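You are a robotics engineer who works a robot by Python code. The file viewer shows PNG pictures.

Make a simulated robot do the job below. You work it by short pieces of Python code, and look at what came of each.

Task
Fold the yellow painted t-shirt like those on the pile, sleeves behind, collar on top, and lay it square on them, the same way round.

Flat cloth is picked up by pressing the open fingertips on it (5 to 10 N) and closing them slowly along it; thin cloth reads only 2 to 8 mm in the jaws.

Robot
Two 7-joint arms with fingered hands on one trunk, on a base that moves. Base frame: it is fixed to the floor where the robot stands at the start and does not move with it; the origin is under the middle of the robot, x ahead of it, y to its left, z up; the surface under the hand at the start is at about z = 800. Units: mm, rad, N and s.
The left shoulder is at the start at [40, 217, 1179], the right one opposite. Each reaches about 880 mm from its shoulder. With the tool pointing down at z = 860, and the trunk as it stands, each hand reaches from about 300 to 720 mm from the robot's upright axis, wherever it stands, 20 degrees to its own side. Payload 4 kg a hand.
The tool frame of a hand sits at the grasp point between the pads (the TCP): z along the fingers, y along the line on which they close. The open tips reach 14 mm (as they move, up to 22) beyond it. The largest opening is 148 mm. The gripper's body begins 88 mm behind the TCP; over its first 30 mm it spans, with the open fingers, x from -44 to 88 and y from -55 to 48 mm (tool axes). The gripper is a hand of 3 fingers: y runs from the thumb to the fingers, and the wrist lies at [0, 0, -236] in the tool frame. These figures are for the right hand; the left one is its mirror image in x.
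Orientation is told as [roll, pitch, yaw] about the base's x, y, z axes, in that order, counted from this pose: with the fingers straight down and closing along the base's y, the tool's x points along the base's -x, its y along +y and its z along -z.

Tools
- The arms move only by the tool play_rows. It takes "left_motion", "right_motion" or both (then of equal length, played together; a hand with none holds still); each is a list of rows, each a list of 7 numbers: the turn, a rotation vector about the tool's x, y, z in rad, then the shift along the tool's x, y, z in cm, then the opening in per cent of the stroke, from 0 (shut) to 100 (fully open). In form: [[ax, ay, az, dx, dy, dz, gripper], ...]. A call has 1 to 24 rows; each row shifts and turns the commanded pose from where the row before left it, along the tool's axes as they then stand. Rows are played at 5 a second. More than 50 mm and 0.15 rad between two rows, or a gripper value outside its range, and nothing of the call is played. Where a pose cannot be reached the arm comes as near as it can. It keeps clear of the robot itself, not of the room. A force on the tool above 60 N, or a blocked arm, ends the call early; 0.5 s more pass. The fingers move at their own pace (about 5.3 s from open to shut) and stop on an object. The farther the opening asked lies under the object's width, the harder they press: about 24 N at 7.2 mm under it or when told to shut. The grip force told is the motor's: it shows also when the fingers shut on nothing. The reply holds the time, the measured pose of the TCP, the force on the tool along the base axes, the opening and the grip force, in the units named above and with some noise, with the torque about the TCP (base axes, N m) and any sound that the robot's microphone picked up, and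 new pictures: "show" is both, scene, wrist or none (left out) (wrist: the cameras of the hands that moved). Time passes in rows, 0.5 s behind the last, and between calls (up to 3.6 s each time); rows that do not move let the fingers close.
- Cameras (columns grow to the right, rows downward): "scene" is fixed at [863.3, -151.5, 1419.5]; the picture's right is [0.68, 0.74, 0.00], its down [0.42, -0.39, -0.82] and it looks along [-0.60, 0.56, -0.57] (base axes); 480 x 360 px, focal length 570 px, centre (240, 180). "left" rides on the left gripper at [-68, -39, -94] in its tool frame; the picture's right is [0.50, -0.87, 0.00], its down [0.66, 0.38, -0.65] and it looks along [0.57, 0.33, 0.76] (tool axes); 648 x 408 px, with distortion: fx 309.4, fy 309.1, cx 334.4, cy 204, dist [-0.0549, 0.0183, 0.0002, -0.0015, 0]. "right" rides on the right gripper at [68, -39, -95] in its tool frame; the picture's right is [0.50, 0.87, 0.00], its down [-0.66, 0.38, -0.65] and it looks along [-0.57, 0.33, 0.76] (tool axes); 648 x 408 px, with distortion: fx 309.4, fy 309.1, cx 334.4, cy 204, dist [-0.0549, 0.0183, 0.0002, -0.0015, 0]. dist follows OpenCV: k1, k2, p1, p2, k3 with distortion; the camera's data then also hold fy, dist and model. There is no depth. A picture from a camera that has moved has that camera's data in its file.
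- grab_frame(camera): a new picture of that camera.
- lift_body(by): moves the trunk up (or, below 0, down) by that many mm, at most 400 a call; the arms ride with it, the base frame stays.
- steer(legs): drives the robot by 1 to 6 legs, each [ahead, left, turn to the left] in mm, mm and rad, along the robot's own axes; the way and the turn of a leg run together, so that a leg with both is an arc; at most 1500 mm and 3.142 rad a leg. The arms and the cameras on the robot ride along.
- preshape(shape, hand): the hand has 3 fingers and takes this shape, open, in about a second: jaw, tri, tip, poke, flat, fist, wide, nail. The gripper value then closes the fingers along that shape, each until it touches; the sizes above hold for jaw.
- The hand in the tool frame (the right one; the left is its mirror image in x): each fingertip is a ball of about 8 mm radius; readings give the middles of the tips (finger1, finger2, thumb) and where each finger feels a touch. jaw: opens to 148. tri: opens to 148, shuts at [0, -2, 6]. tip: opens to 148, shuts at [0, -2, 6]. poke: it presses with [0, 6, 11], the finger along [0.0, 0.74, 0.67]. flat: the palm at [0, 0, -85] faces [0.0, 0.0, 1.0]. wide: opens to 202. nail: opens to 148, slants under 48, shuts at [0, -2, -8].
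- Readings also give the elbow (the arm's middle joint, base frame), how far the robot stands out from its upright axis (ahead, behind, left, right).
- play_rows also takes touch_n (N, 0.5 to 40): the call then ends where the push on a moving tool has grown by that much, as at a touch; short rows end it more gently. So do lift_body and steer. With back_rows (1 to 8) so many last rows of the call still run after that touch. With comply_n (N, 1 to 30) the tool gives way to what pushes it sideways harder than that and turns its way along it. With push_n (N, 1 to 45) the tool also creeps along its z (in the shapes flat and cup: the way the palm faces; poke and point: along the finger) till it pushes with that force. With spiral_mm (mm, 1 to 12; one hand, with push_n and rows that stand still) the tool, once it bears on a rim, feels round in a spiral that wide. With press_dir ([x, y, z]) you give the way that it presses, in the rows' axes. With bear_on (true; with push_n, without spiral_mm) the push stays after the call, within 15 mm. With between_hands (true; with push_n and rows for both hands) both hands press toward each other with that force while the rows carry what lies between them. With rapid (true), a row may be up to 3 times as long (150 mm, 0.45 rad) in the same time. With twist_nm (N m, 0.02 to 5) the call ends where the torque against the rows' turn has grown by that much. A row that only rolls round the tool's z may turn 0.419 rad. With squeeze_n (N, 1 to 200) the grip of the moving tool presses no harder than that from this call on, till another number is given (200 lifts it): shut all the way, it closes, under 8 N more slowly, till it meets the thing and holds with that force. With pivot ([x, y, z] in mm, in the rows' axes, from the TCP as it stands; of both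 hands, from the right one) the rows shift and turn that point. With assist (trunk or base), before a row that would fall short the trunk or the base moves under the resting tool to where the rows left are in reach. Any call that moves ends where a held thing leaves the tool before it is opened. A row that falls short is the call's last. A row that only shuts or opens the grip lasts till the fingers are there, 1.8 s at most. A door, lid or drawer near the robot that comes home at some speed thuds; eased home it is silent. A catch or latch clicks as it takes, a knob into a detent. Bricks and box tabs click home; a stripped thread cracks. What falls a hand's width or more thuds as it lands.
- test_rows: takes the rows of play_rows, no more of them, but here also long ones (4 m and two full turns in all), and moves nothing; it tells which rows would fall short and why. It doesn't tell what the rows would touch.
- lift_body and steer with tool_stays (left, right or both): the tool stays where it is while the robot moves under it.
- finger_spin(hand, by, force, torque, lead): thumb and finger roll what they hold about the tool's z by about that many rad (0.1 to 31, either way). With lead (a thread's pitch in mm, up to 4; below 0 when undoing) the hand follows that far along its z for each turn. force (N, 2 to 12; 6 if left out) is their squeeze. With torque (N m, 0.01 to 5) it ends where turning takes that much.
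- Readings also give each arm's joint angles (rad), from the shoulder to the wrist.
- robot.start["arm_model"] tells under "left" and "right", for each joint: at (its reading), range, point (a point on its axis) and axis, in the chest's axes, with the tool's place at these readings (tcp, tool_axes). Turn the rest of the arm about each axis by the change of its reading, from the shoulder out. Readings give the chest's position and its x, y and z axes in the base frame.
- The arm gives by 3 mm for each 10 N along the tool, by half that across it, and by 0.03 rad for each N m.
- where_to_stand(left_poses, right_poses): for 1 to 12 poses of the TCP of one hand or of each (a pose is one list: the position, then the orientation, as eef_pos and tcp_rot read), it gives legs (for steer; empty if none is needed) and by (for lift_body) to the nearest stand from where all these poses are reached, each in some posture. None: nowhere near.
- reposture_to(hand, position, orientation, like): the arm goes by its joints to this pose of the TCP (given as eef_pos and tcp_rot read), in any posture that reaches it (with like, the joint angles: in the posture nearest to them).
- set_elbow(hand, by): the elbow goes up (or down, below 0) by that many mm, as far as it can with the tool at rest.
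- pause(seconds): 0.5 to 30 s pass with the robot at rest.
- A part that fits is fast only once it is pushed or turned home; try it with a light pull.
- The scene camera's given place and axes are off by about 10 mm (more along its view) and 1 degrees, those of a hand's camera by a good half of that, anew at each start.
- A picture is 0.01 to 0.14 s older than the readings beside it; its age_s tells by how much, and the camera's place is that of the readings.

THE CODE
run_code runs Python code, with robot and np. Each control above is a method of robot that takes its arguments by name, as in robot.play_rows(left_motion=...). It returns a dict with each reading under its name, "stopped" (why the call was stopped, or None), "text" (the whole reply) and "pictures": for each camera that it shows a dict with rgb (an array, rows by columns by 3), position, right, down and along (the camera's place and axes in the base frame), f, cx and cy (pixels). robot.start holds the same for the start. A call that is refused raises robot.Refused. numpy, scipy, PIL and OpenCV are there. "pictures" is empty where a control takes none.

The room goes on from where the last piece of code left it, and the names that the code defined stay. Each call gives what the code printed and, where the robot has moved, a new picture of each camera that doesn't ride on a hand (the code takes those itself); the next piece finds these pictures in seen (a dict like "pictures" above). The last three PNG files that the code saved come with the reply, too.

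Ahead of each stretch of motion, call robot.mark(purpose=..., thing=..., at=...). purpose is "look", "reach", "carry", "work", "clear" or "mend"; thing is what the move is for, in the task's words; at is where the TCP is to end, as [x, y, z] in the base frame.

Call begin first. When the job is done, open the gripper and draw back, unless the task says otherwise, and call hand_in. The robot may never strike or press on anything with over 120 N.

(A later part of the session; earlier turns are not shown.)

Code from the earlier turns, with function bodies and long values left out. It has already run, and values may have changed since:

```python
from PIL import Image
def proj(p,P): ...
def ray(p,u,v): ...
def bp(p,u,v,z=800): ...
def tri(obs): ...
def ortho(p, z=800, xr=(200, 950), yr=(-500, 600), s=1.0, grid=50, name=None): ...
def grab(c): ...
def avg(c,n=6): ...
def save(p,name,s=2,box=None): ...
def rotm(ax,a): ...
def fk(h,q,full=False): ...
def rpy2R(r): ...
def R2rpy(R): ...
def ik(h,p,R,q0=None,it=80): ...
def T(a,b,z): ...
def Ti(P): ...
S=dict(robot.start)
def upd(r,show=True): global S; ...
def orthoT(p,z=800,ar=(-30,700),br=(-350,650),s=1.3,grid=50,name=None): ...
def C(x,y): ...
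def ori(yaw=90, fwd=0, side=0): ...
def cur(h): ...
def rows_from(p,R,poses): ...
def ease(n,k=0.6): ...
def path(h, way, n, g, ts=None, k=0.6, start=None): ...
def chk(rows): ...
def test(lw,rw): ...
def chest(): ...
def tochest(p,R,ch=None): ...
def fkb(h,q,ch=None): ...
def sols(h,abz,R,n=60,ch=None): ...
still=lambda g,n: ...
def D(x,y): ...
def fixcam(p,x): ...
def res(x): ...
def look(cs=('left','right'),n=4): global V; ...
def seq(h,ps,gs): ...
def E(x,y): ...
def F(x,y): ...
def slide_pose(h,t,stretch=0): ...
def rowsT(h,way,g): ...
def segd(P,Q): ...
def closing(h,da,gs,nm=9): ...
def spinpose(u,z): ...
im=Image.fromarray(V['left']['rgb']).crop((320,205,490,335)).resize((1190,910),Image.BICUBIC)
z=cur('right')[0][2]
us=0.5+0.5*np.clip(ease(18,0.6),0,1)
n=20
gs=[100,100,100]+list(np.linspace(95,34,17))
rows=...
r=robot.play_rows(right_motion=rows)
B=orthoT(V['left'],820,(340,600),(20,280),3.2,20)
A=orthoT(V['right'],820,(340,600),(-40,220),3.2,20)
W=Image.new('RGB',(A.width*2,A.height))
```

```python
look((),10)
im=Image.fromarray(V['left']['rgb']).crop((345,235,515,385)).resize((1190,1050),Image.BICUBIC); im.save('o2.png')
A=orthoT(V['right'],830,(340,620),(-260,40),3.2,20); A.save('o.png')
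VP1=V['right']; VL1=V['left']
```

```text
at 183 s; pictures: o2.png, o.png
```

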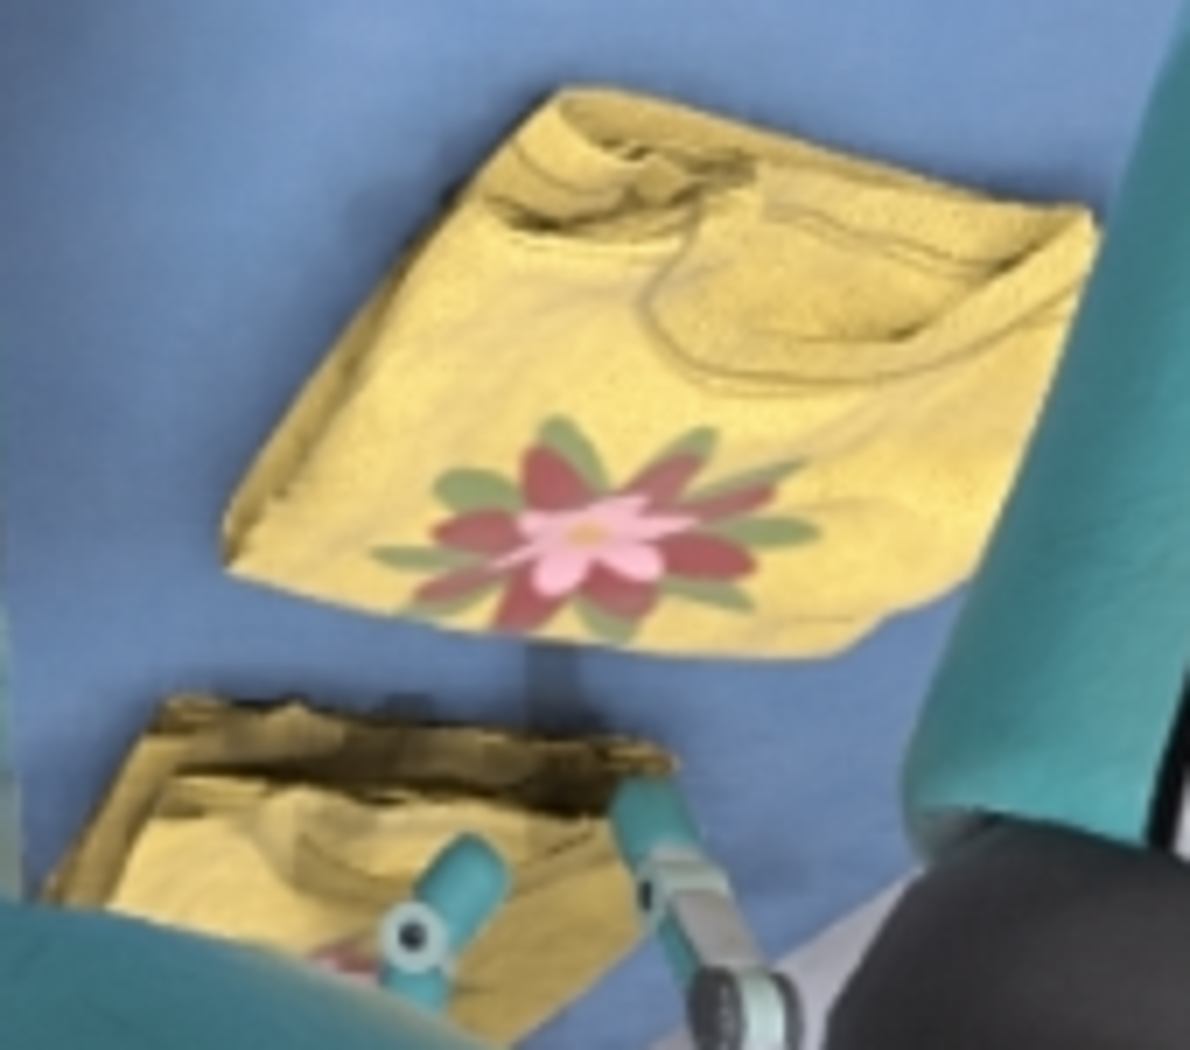

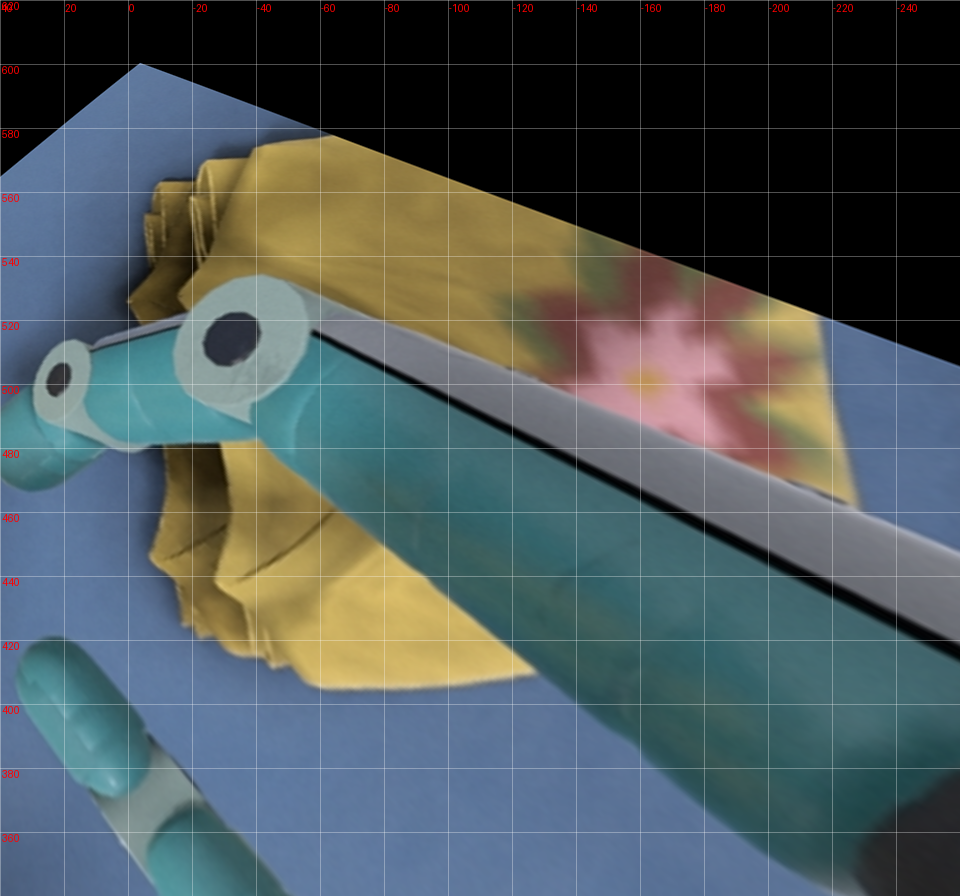

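```python
print(S['right_fingertips'])
Rp=ori(184,0,5)
rows=path('right',[((467,60,850),Rp),((466,58.5,823),Rp)],7,34); chk(rows)
r=robot.play_rows(right_motion=rows); upd(r)
look(('right',),3); Image.open('right.png').save('o.png')
gs=[34]*7+list(np.linspace(31,0,12))+[0]*3
r=robot.play_rows(right_motion=[[0,0,0,0,0,0,float(g)] for g in gs],push_n=7); upd(r)
print(r.get('right_touch'),r['right_fingertips'])
look(('left','right'),4)
```

```text
[[24.9, 13.6, 4.1], [-25.5, 14.2, 4.8], [0.1, -31.0, 5.2]]
t 185.7 stopped None base [20.5, 138.5, 0.974] chest z 1123.3
  left abz [172.  453.4 999.7] rpy [ 1.00e-01 -1.00e-01  1.44e+02] F [0.0, 0.6, -1.0] w 146.2 gf 0.1 elbow [148.0, 515.0, 1210.0]
  right abz [465.2  58.4 823.8] rpy [  -5.1    0.5 -169.2] F [-0.1, -0.4, 1.1] w 49.7 gf 0.1 elbow [563.0, -95.0, 1114.0]
t 193.3 stopped None base [20.5, 138.4, 0.974] chest z 1123.3
  left abz [171.5 453.8 999.8] rpy [1.00e-01 0.00e+00 1.44e+02] F [-0.3, 0.3, -0.2] w 146.2 gf 0.0 elbow [148.0, 514.0, 1210.0]
  right abz [465.7  60.5 813.7] rpy [  -5.4    0.6 -169.2] F [0.2, 1.3, 8.5] w 16.7 gf 24.0 elbow [564.0, -92.0, 1112.0]
None [[7.9, 4.9, 3.2], [-7.0, 5.1, 3.2], [-0.4, -11.5, 3.5]]
at 193 s; pictures: scene, o.png, left.png, right.png
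```

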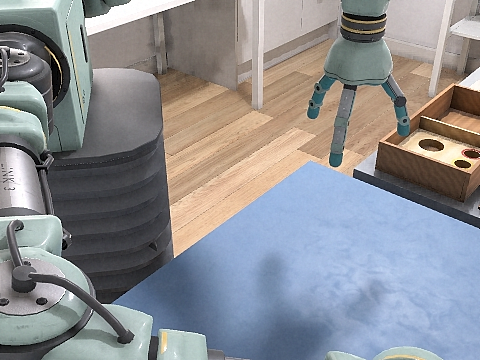

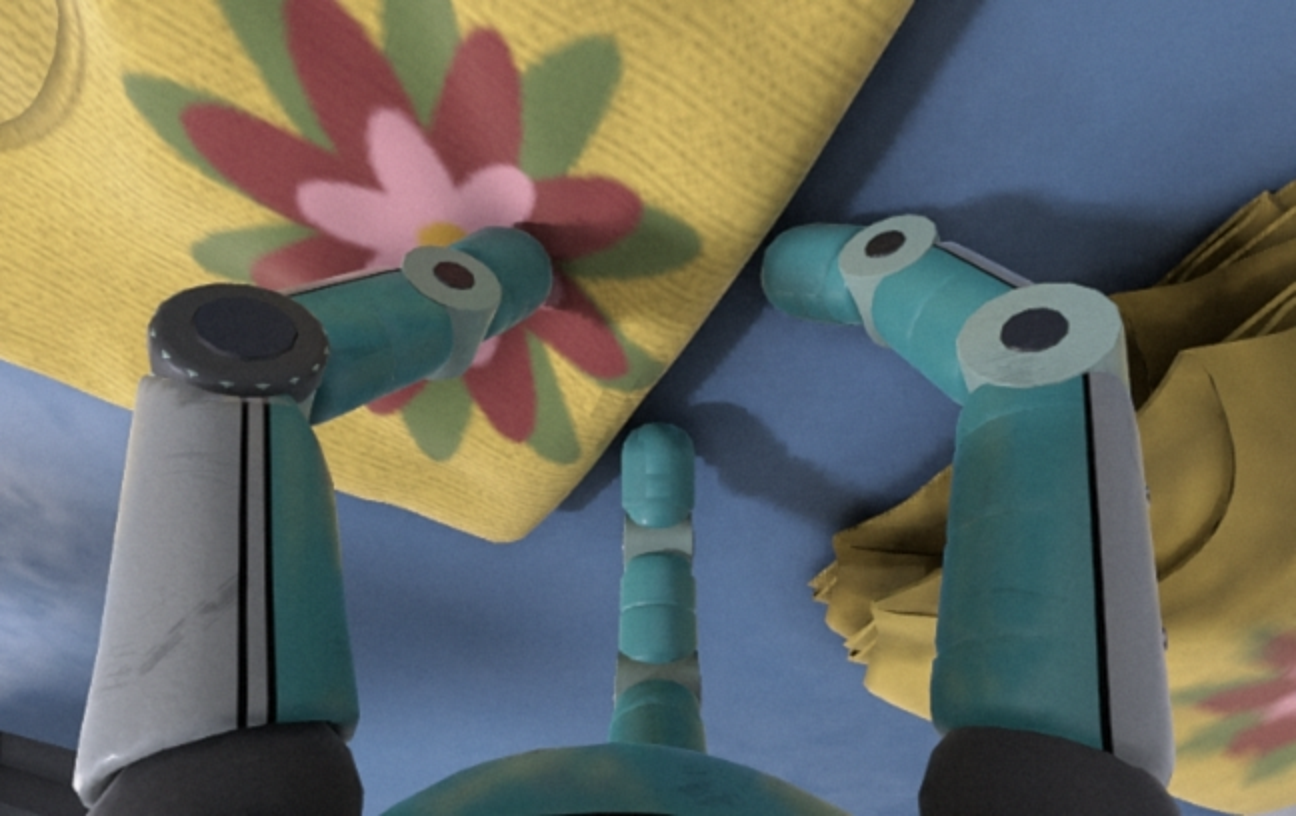

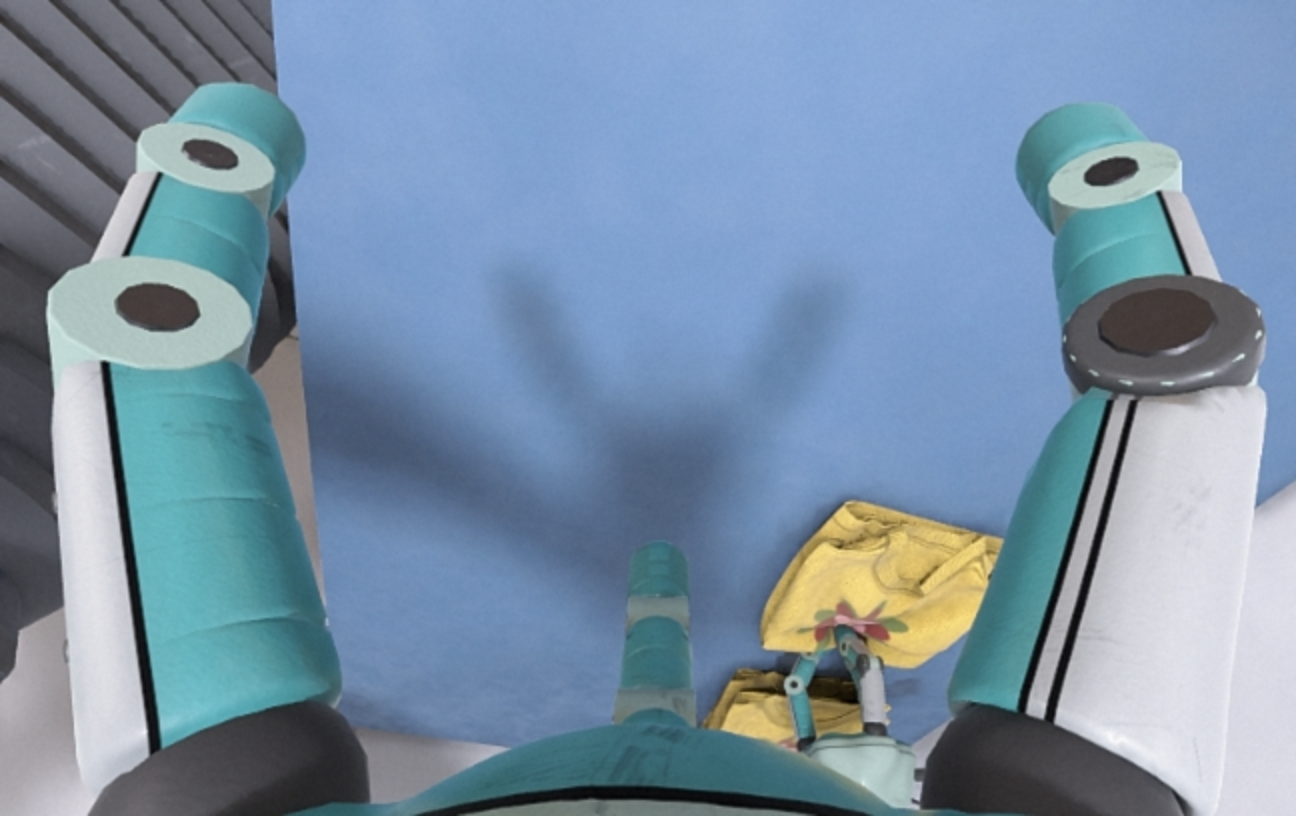

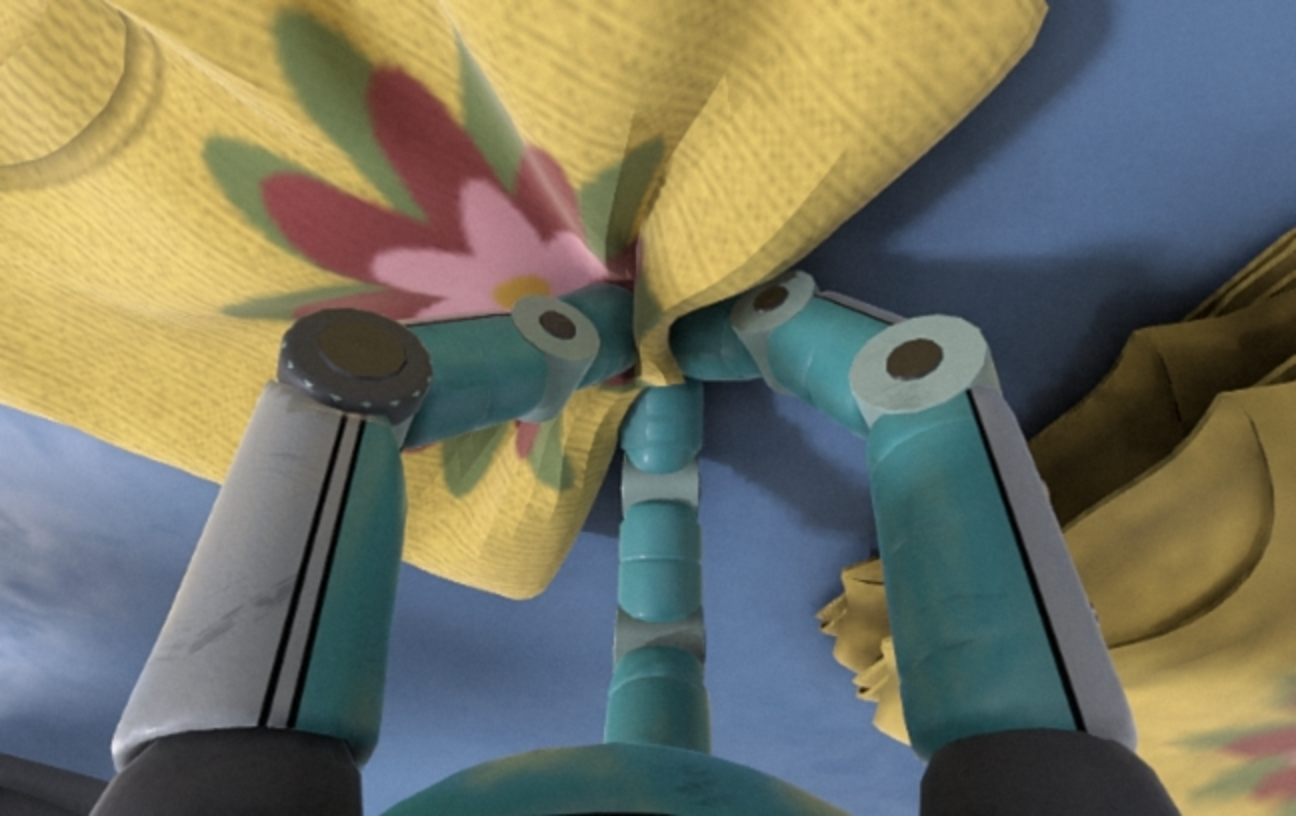

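```python
robot.mark(purpose='carry',thing='folded yellow t-shirt onto the pile',at=list(T(511,-212,852)))
rows=path('right',[((467,54,845),Rp),((471,28,892),ori(186,0,6))],9,0); chk(rows)
r=robot.play_rows(right_motion=rows); upd(r)
look(('left','right'),6)
im=Image.fromarray(V['left']['rgb']).crop((345,235,515,385)).resize((1190,1050),Image.BICUBIC); im.save('o2.png')
```

```text
t 195.4 stopped None base [20.4, 138.5, 0.974] chest z 1123.3
  left abz [171.9 453.7 999.7] rpy [ 1.00e-01 -1.00e-01  1.44e+02] F [-0.1, 0.4, -0.4] w 146.2 gf 0.1 elbow [148.0, 515.0, 1210.0]
  right abz [470.9  27.8 888.8] rpy [  -5.5    0.3 -167.2] F [-0.3, 0.3, -0.1] w 16.4 gf 23.8 elbow [555.0, -112.0, 1125.0]
at 195 s; pictures: scene, left.png, right.png, o2.png
```

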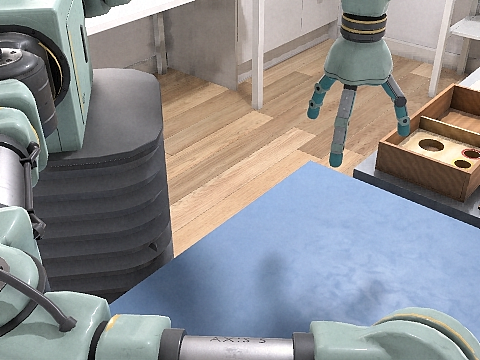

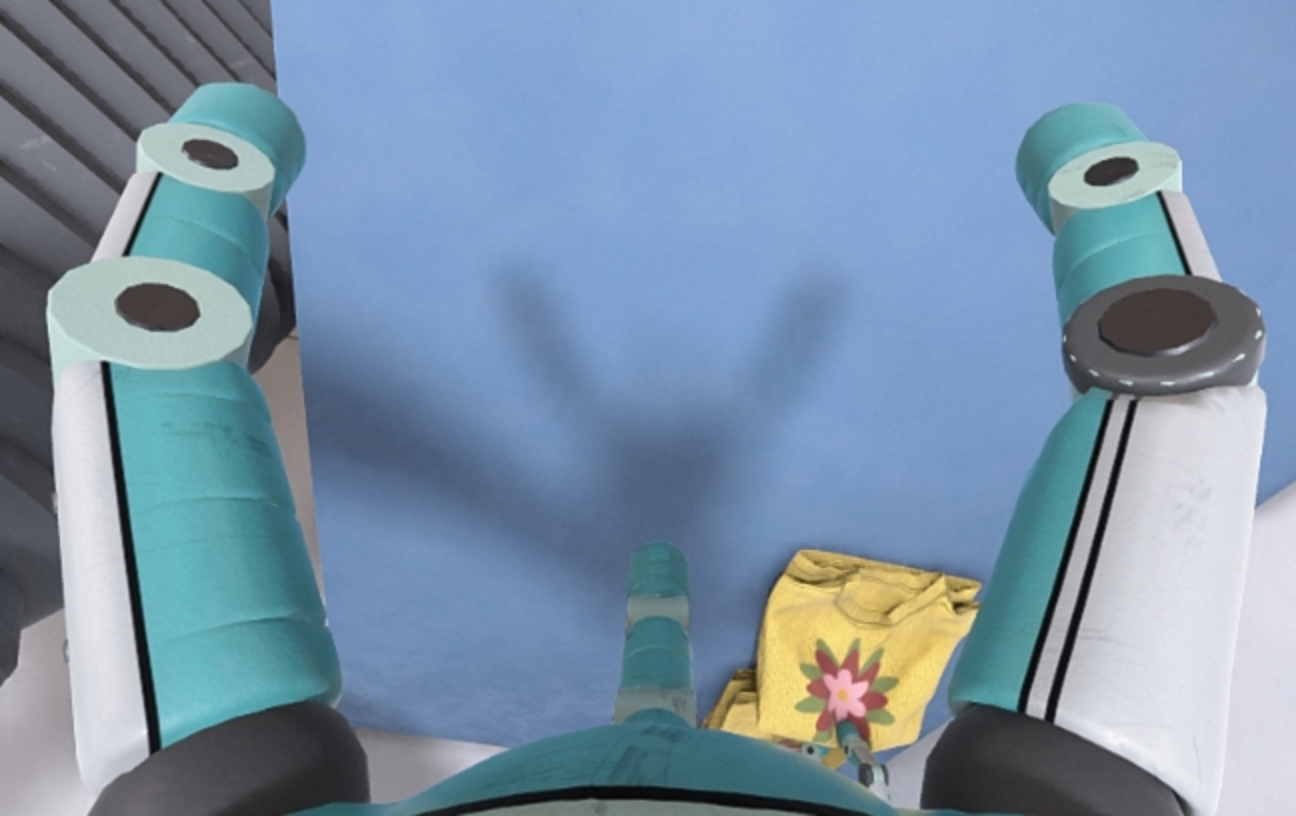

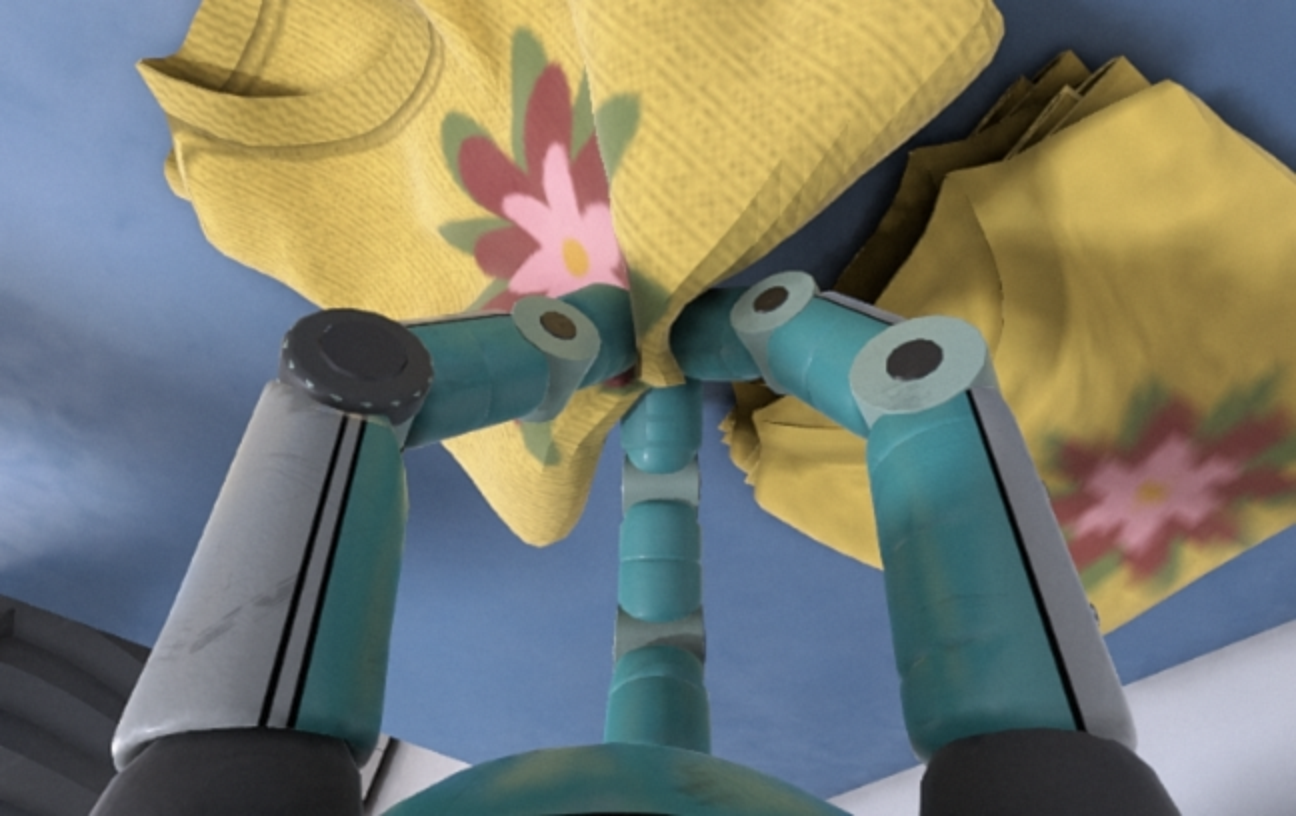

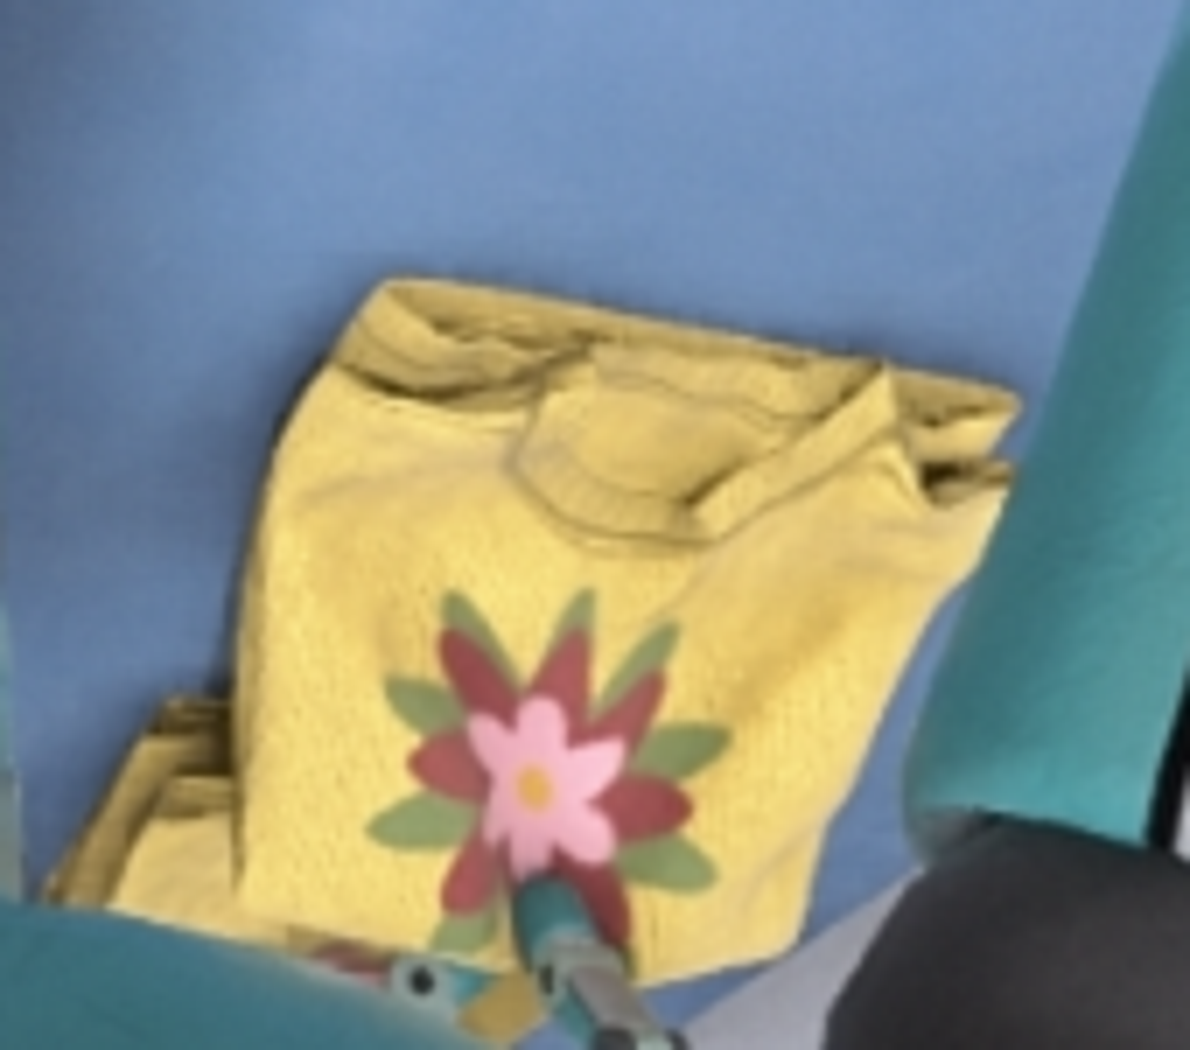

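```python
for (ur,vr),(ul,vl) in [((540,545),(238,912)),((1000,25),(800,945))]:
    X,e=tri([(V['right'],*C(ur,vr)),(V['left'],345+ul/7,235+vl/7)]); print(np.round(Ti(X)),e)
rows=path('right',[((478,-15,915),ori(187,0,5)),((491,-90,920),ori(188,2,4))],11,0); chk(rows)
r=robot.play_rows(right_motion=rows); upd(r); print(Ti(np.array(S['right_elbow'])))
look(('left','right'),6)
im=Image.fromarray(V['left']['rgb']).crop((335,265,485,385)).resize((1200,960),Image.BICUBIC); im.save('o2.png')
```

```text
[392.  15. 882.] [array([0.1, 1.1]), array([ 0.2, -0.3])]
[552.  19. 875.] [array([ 0.8, -5.4]), array([-0.8,  0.2])]
t 198.0 stopped None base [20.4, 138.5, 0.974] chest z 1123.3
  left abz [172.  453.8 999.6] rpy [ 1.00e-01 -1.00e-01  1.44e+02] F [-0.1, 0.7, -0.7] w 146.2 gf 0.0 elbow [148.0, 515.0, 1210.0]
  right abz [491.3 -90.4 920. ] rpy [  -3.7    2.5 -164.9] F [-0.1, -0.1, 0.5] w 16.4 gf 23.6 elbow [538.0, -143.0, 1127.0]
[ 206.91743859 -169.44076726 1127.        ]
at 198 s; pictures: scene, left.png, right.png, o2.png
```

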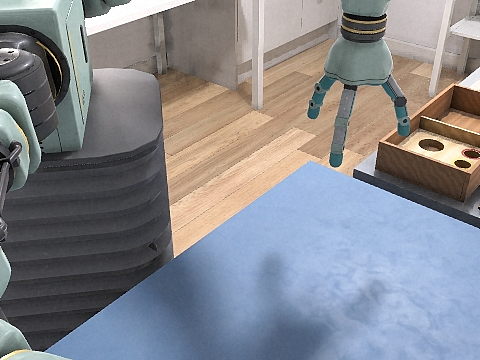

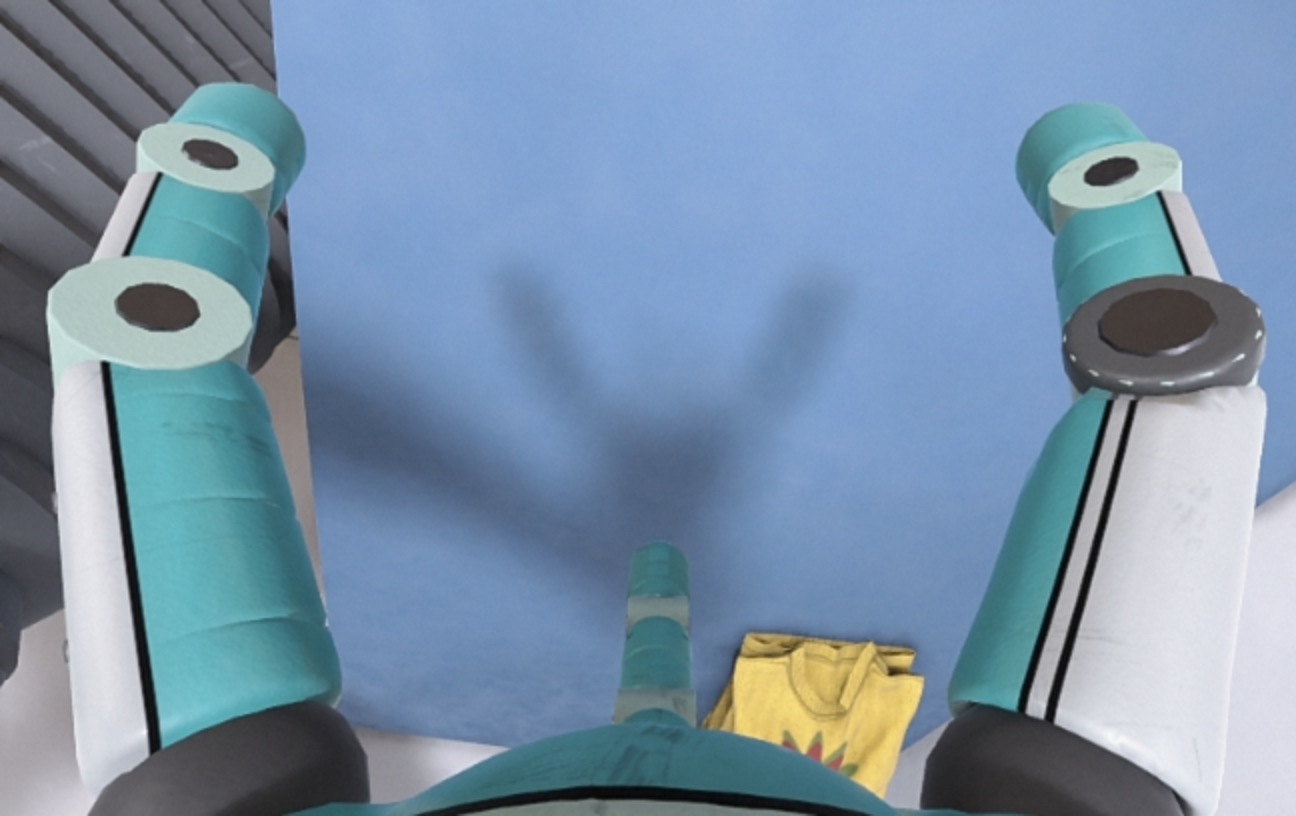

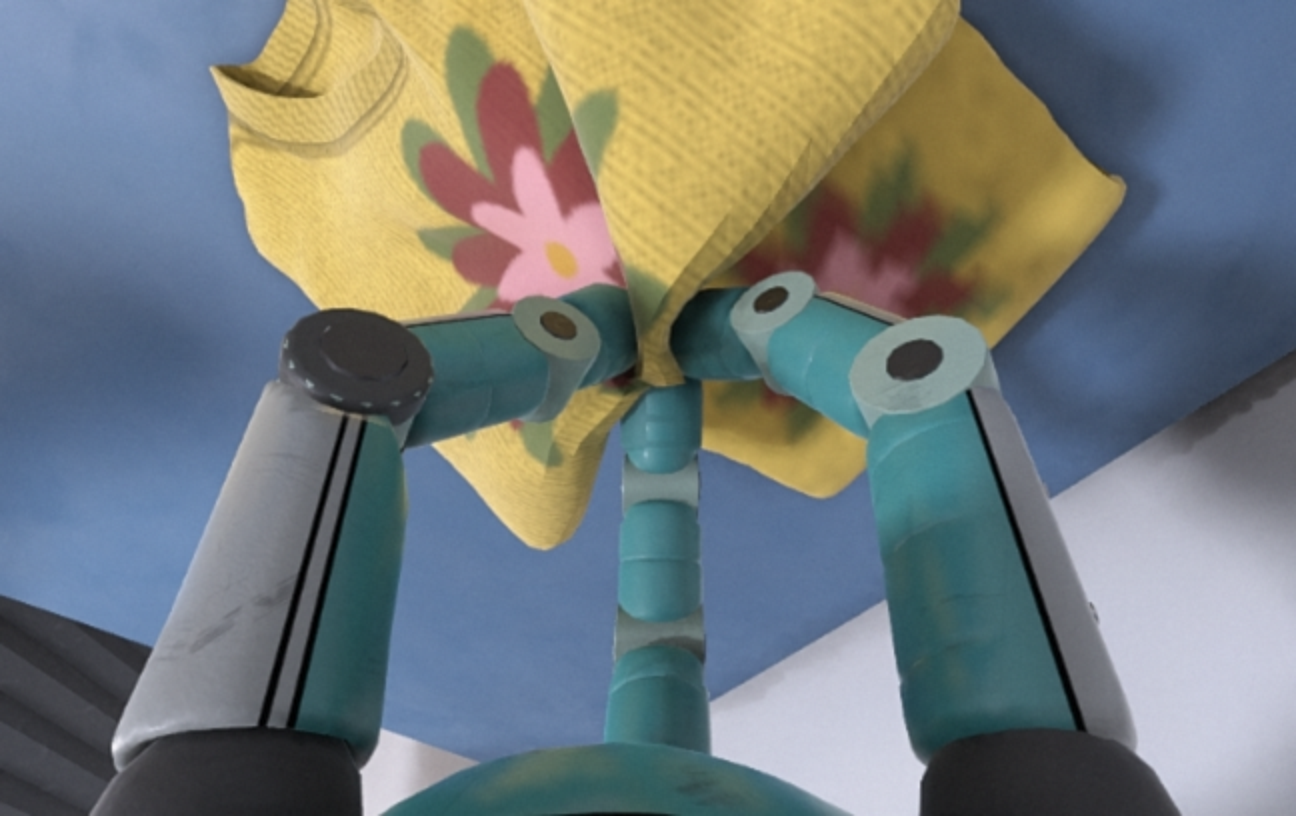

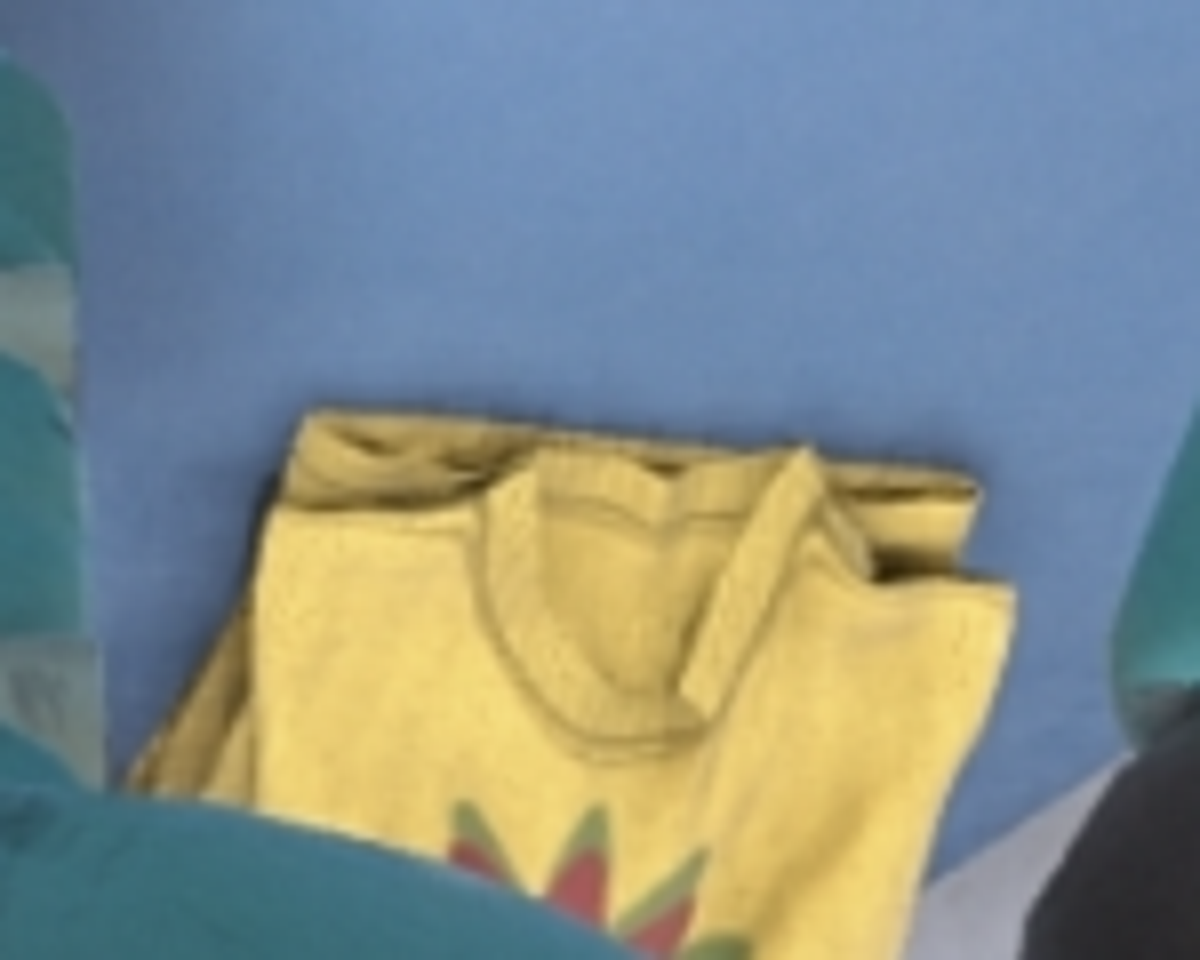

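```python
for z in [825,832]:
    print(z,[np.round(Ti(bp(V['right'],*C(u,v),z))) for u,v in [(822,497),(1125,180),(1000,335),(1060,130),(965,22)]])
print('wall',[np.round(Ti(bp(V['right'],*C(u,v),800))) for u,v in [(712,700),(885,602),(1055,497),(1290,352)]])
X,e=tri([(V['right'],*C(212,67)),(V['left'],335+540/8,265+450/8)]); print('near tip',np.round(Ti(X)),e)
X,e=tri([(V['right'],*C(250,245)),(V['left'],335+272/8,265+510/8)]); print('near sh',np.round(Ti(X)),e)
for z in [803,815]: print('hem',z,[np.round(Ti(bp(V['left'],335+u/8,265+v/8,z))) for u,v in [(310,412),(978,483)]])
print('pile near',[np.round(Ti(bp(VL1,345+u/7,235+v/7,z))) for u,v,z in [(170,700,803),(675,760,803),(175,780,822),(155,818,830),(280,790,830)]])
```

```text
825 [array([ 428., -227.,  825.]), array([ 589., -198.,  825.]), array([ 530., -216.,  825.]), array([ 584., -169.,  825.]), array([ 584., -122.,  825.])]
832 [array([ 433., -221.,  832.]), array([ 588., -193.,  832.]), array([ 530., -211.,  832.]), array([ 583., -165.,  832.]), array([ 582., -120.,  832.])]
wall [array([ 220., -339.,  800.]), array([ 376., -342.,  800.]), array([ 490., -341.,  800.]), array([ 602., -340.,  800.])]
near tip [431.  51. 812.] [array([-0. , -0.1]), array([0., 0.])]
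near sh [378.  20. 818.] [array([0.4, 3.5]), array([ 1.2, -0.7])]
hem 803 [array([380.,  37., 803.]), array([551.,  53., 803.])]
hem 815 [array([371.,  56., 815.]), array([535.,  72., 815.])]
pile near [array([400., -34., 803.]), array([562., -26., 803.]), array([403., -44., 822.]), array([400., -52., 830.]), array([427., -25., 830.])]
at 198 s; pictures: none, as the robot has not moved
```

```python
rows=path('right',[((503,-130,903),ori(188,4,2)),((510,-168,876),ori(188,6,1)),((508,-189,856),ori(188,6,0))],13,0); chk(rows)
print(robot.test_rows(right_motion=rows)['text'][:100])
r=robot.play_rows(right_motion=rows); upd(r); print(Ti(np.array(S['right_elbow'])))
look(('left','right'),6)
im=Image.fromarray(V['left']['rgb']).crop((335,285,485,405)).resize((1200,960),Image.BICUBIC); im.save('o2.png')
```

```text
every row is in reach
right fingertips at the last pose, as now bent (base frame): [[849.0, -128.0, 
t 201.7 stopped None base [20.4, 138.5, 0.974] chest z 1123.3
  left abz [171.8 454.  999.6] rpy [ 1.00e-01 -1.00e-01  1.44e+02] F [0.0, 0.3, -0.6] w 146.2 gf 0.0 elbow [148.0, 515.0, 1210.0]
  right abz [ 508.8 -189.   857.1] rpy [   0.8    5.9 -164.9] F [-0.1, 1.3, 2.2] w 16.4 gf 23.7 elbow [533.0, -150.0, 1121.0]
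[ 201.10271937 -175.78024992 1121.        ]
at 202 s; pictures: scene, left.png, right.png, o2.png
```

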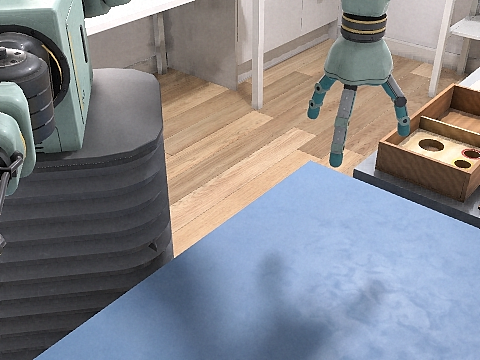

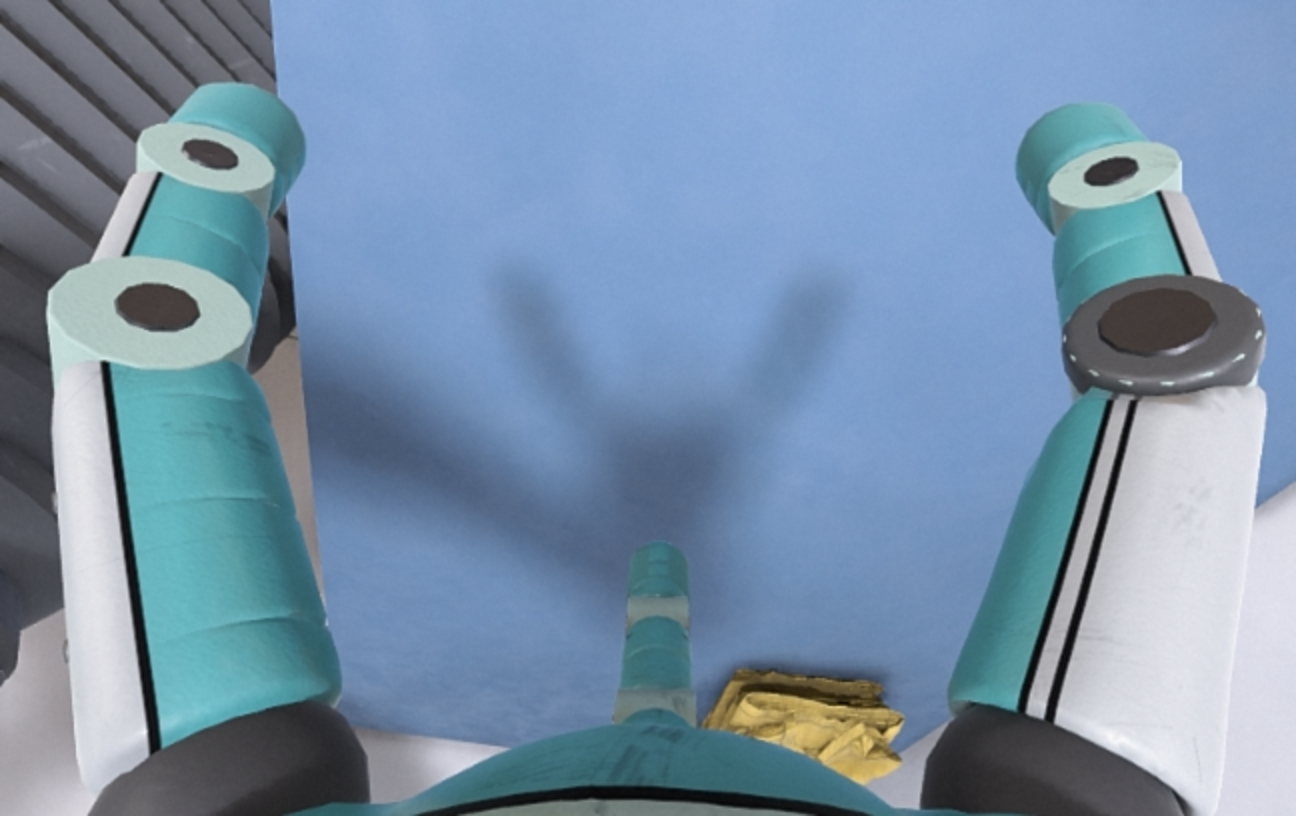

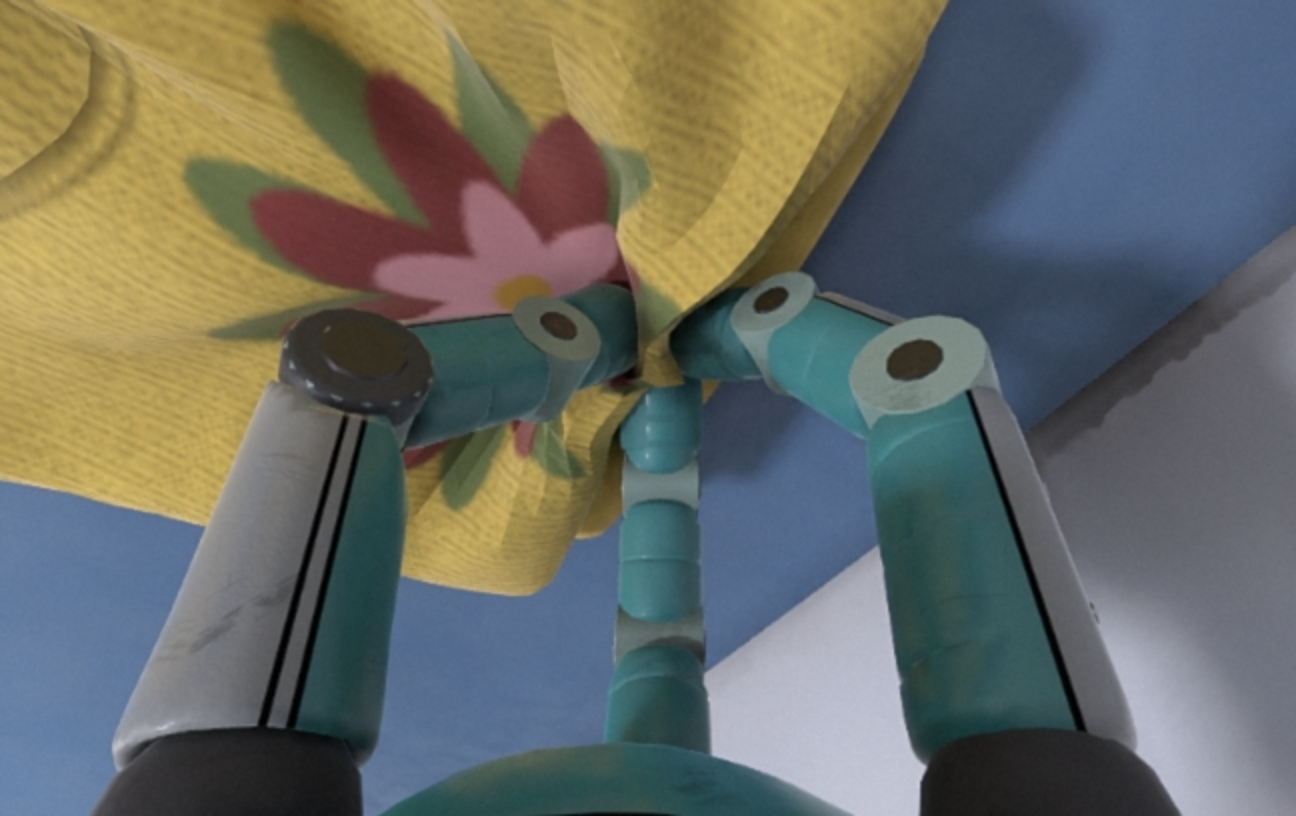

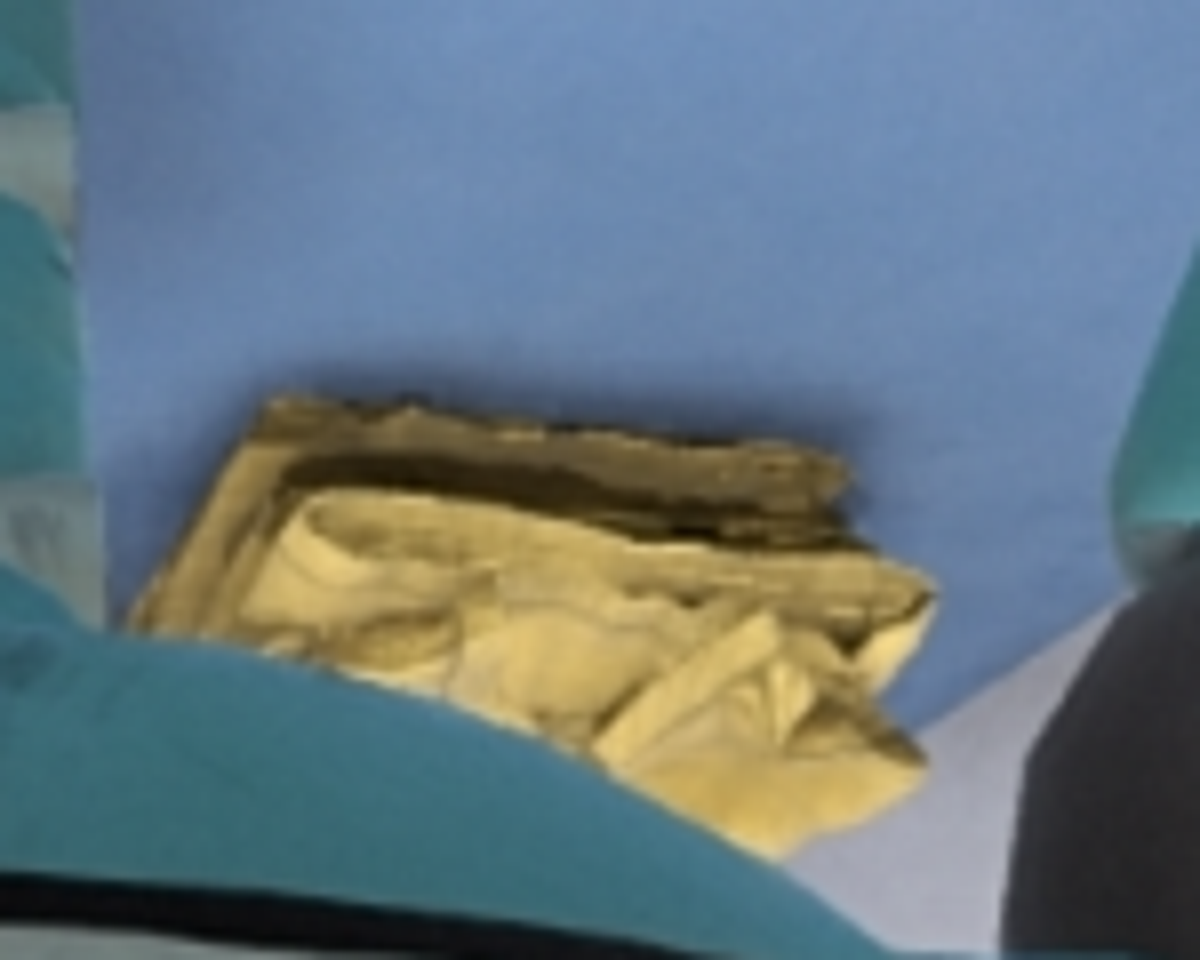

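```python
for z in [836,842,848]: print('hem',z,[np.round(Ti(bp(V['left'],335+u/8,285+v/8,z))) for u,v in [(318,492),(935,582)]])
for z in [845,852,860]: print('near',z,[np.round(Ti(bp(V['right'],*C(u,v),z))) for u,v in [(535,595),(400,577),(200,523),(5,482)]])
print('pile corner',np.round(Ti(bp(V['right'],*C(600,537),828))))
A=orthoT(V['right'],852,(370,630),(-260,20),3.2,20); A.save('o.png')
```

```text
hem 836 [array([399., -13., 836.]), array([571., -16., 836.])]
hem 842 [array([394.,  -1., 842.]), array([562.,  -3., 842.])]
hem 848 [array([388.,  11., 848.]), array([552.,   9., 848.])]
near 845 [array([ 414., -214.,  845.]), array([ 400., -177.,  845.]), array([ 391., -125.,  845.]), array([380., -82., 845.])]
near 852 [array([ 422., -210.,  852.]), array([ 409., -175.,  852.]), array([ 401., -126.,  852.]), array([390., -86., 852.])]
near 860 [array([ 432., -205.,  860.]), array([ 420., -173.,  860.]), array([ 412., -127.,  860.]), array([402., -90., 860.])]
pile corner [ 431. -226.  828.]
at 202 s; pictures: o.png
```

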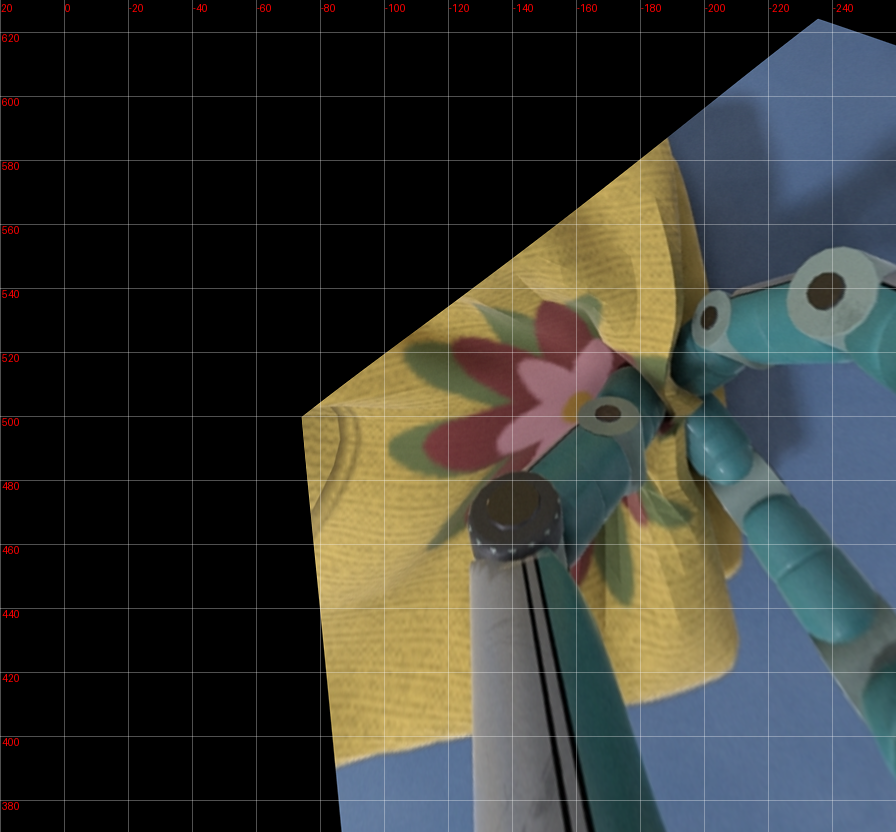

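```python
R1=ori(188,7,-1); R2=ori(188,8,-3)
ps=[((509.5,-191.5,858.5),R1),((511,-196,859),R1),((512,-199,858.5),R1),((512,-199,858),R1)]
gs=[0,0,0,0]
for i in range(1,9):
    g=11+3.8*i
    ps.append(((512+0.3*i,-199-2.6*i,858+0.5*i),R2 if i>3 else R1)); gs.append(g)
for k,(db,dz) in enumerate([(-4,4),(-7,11),(-8,20),(-7,30)]):
    ps.append(((514.4,-219.8+db,862+dz),R2)); gs.append(gs[-1]+3.8)
rows=seq('right',ps,gs); chk(rows)
print(robot.test_rows(right_motion=rows)['text'][:200]); print(gs)
```

```text
every row is in reach
right fingertips at the last pose, as now bent (base frame): [[858.0, -165.0, 889.0], [844.0, -168.0, 888.0], [847.0, -151.0, 887.0]]
[0, 0, 0, 0, 14.8, 18.6, 22.4, 26.2, 30.0, 33.8, 37.599999999999994, 41.4, 45.199999999999996, 48.99999999999999, 52.79999999999999, 56.59999999999999]
at 202 s; pictures: scene
```

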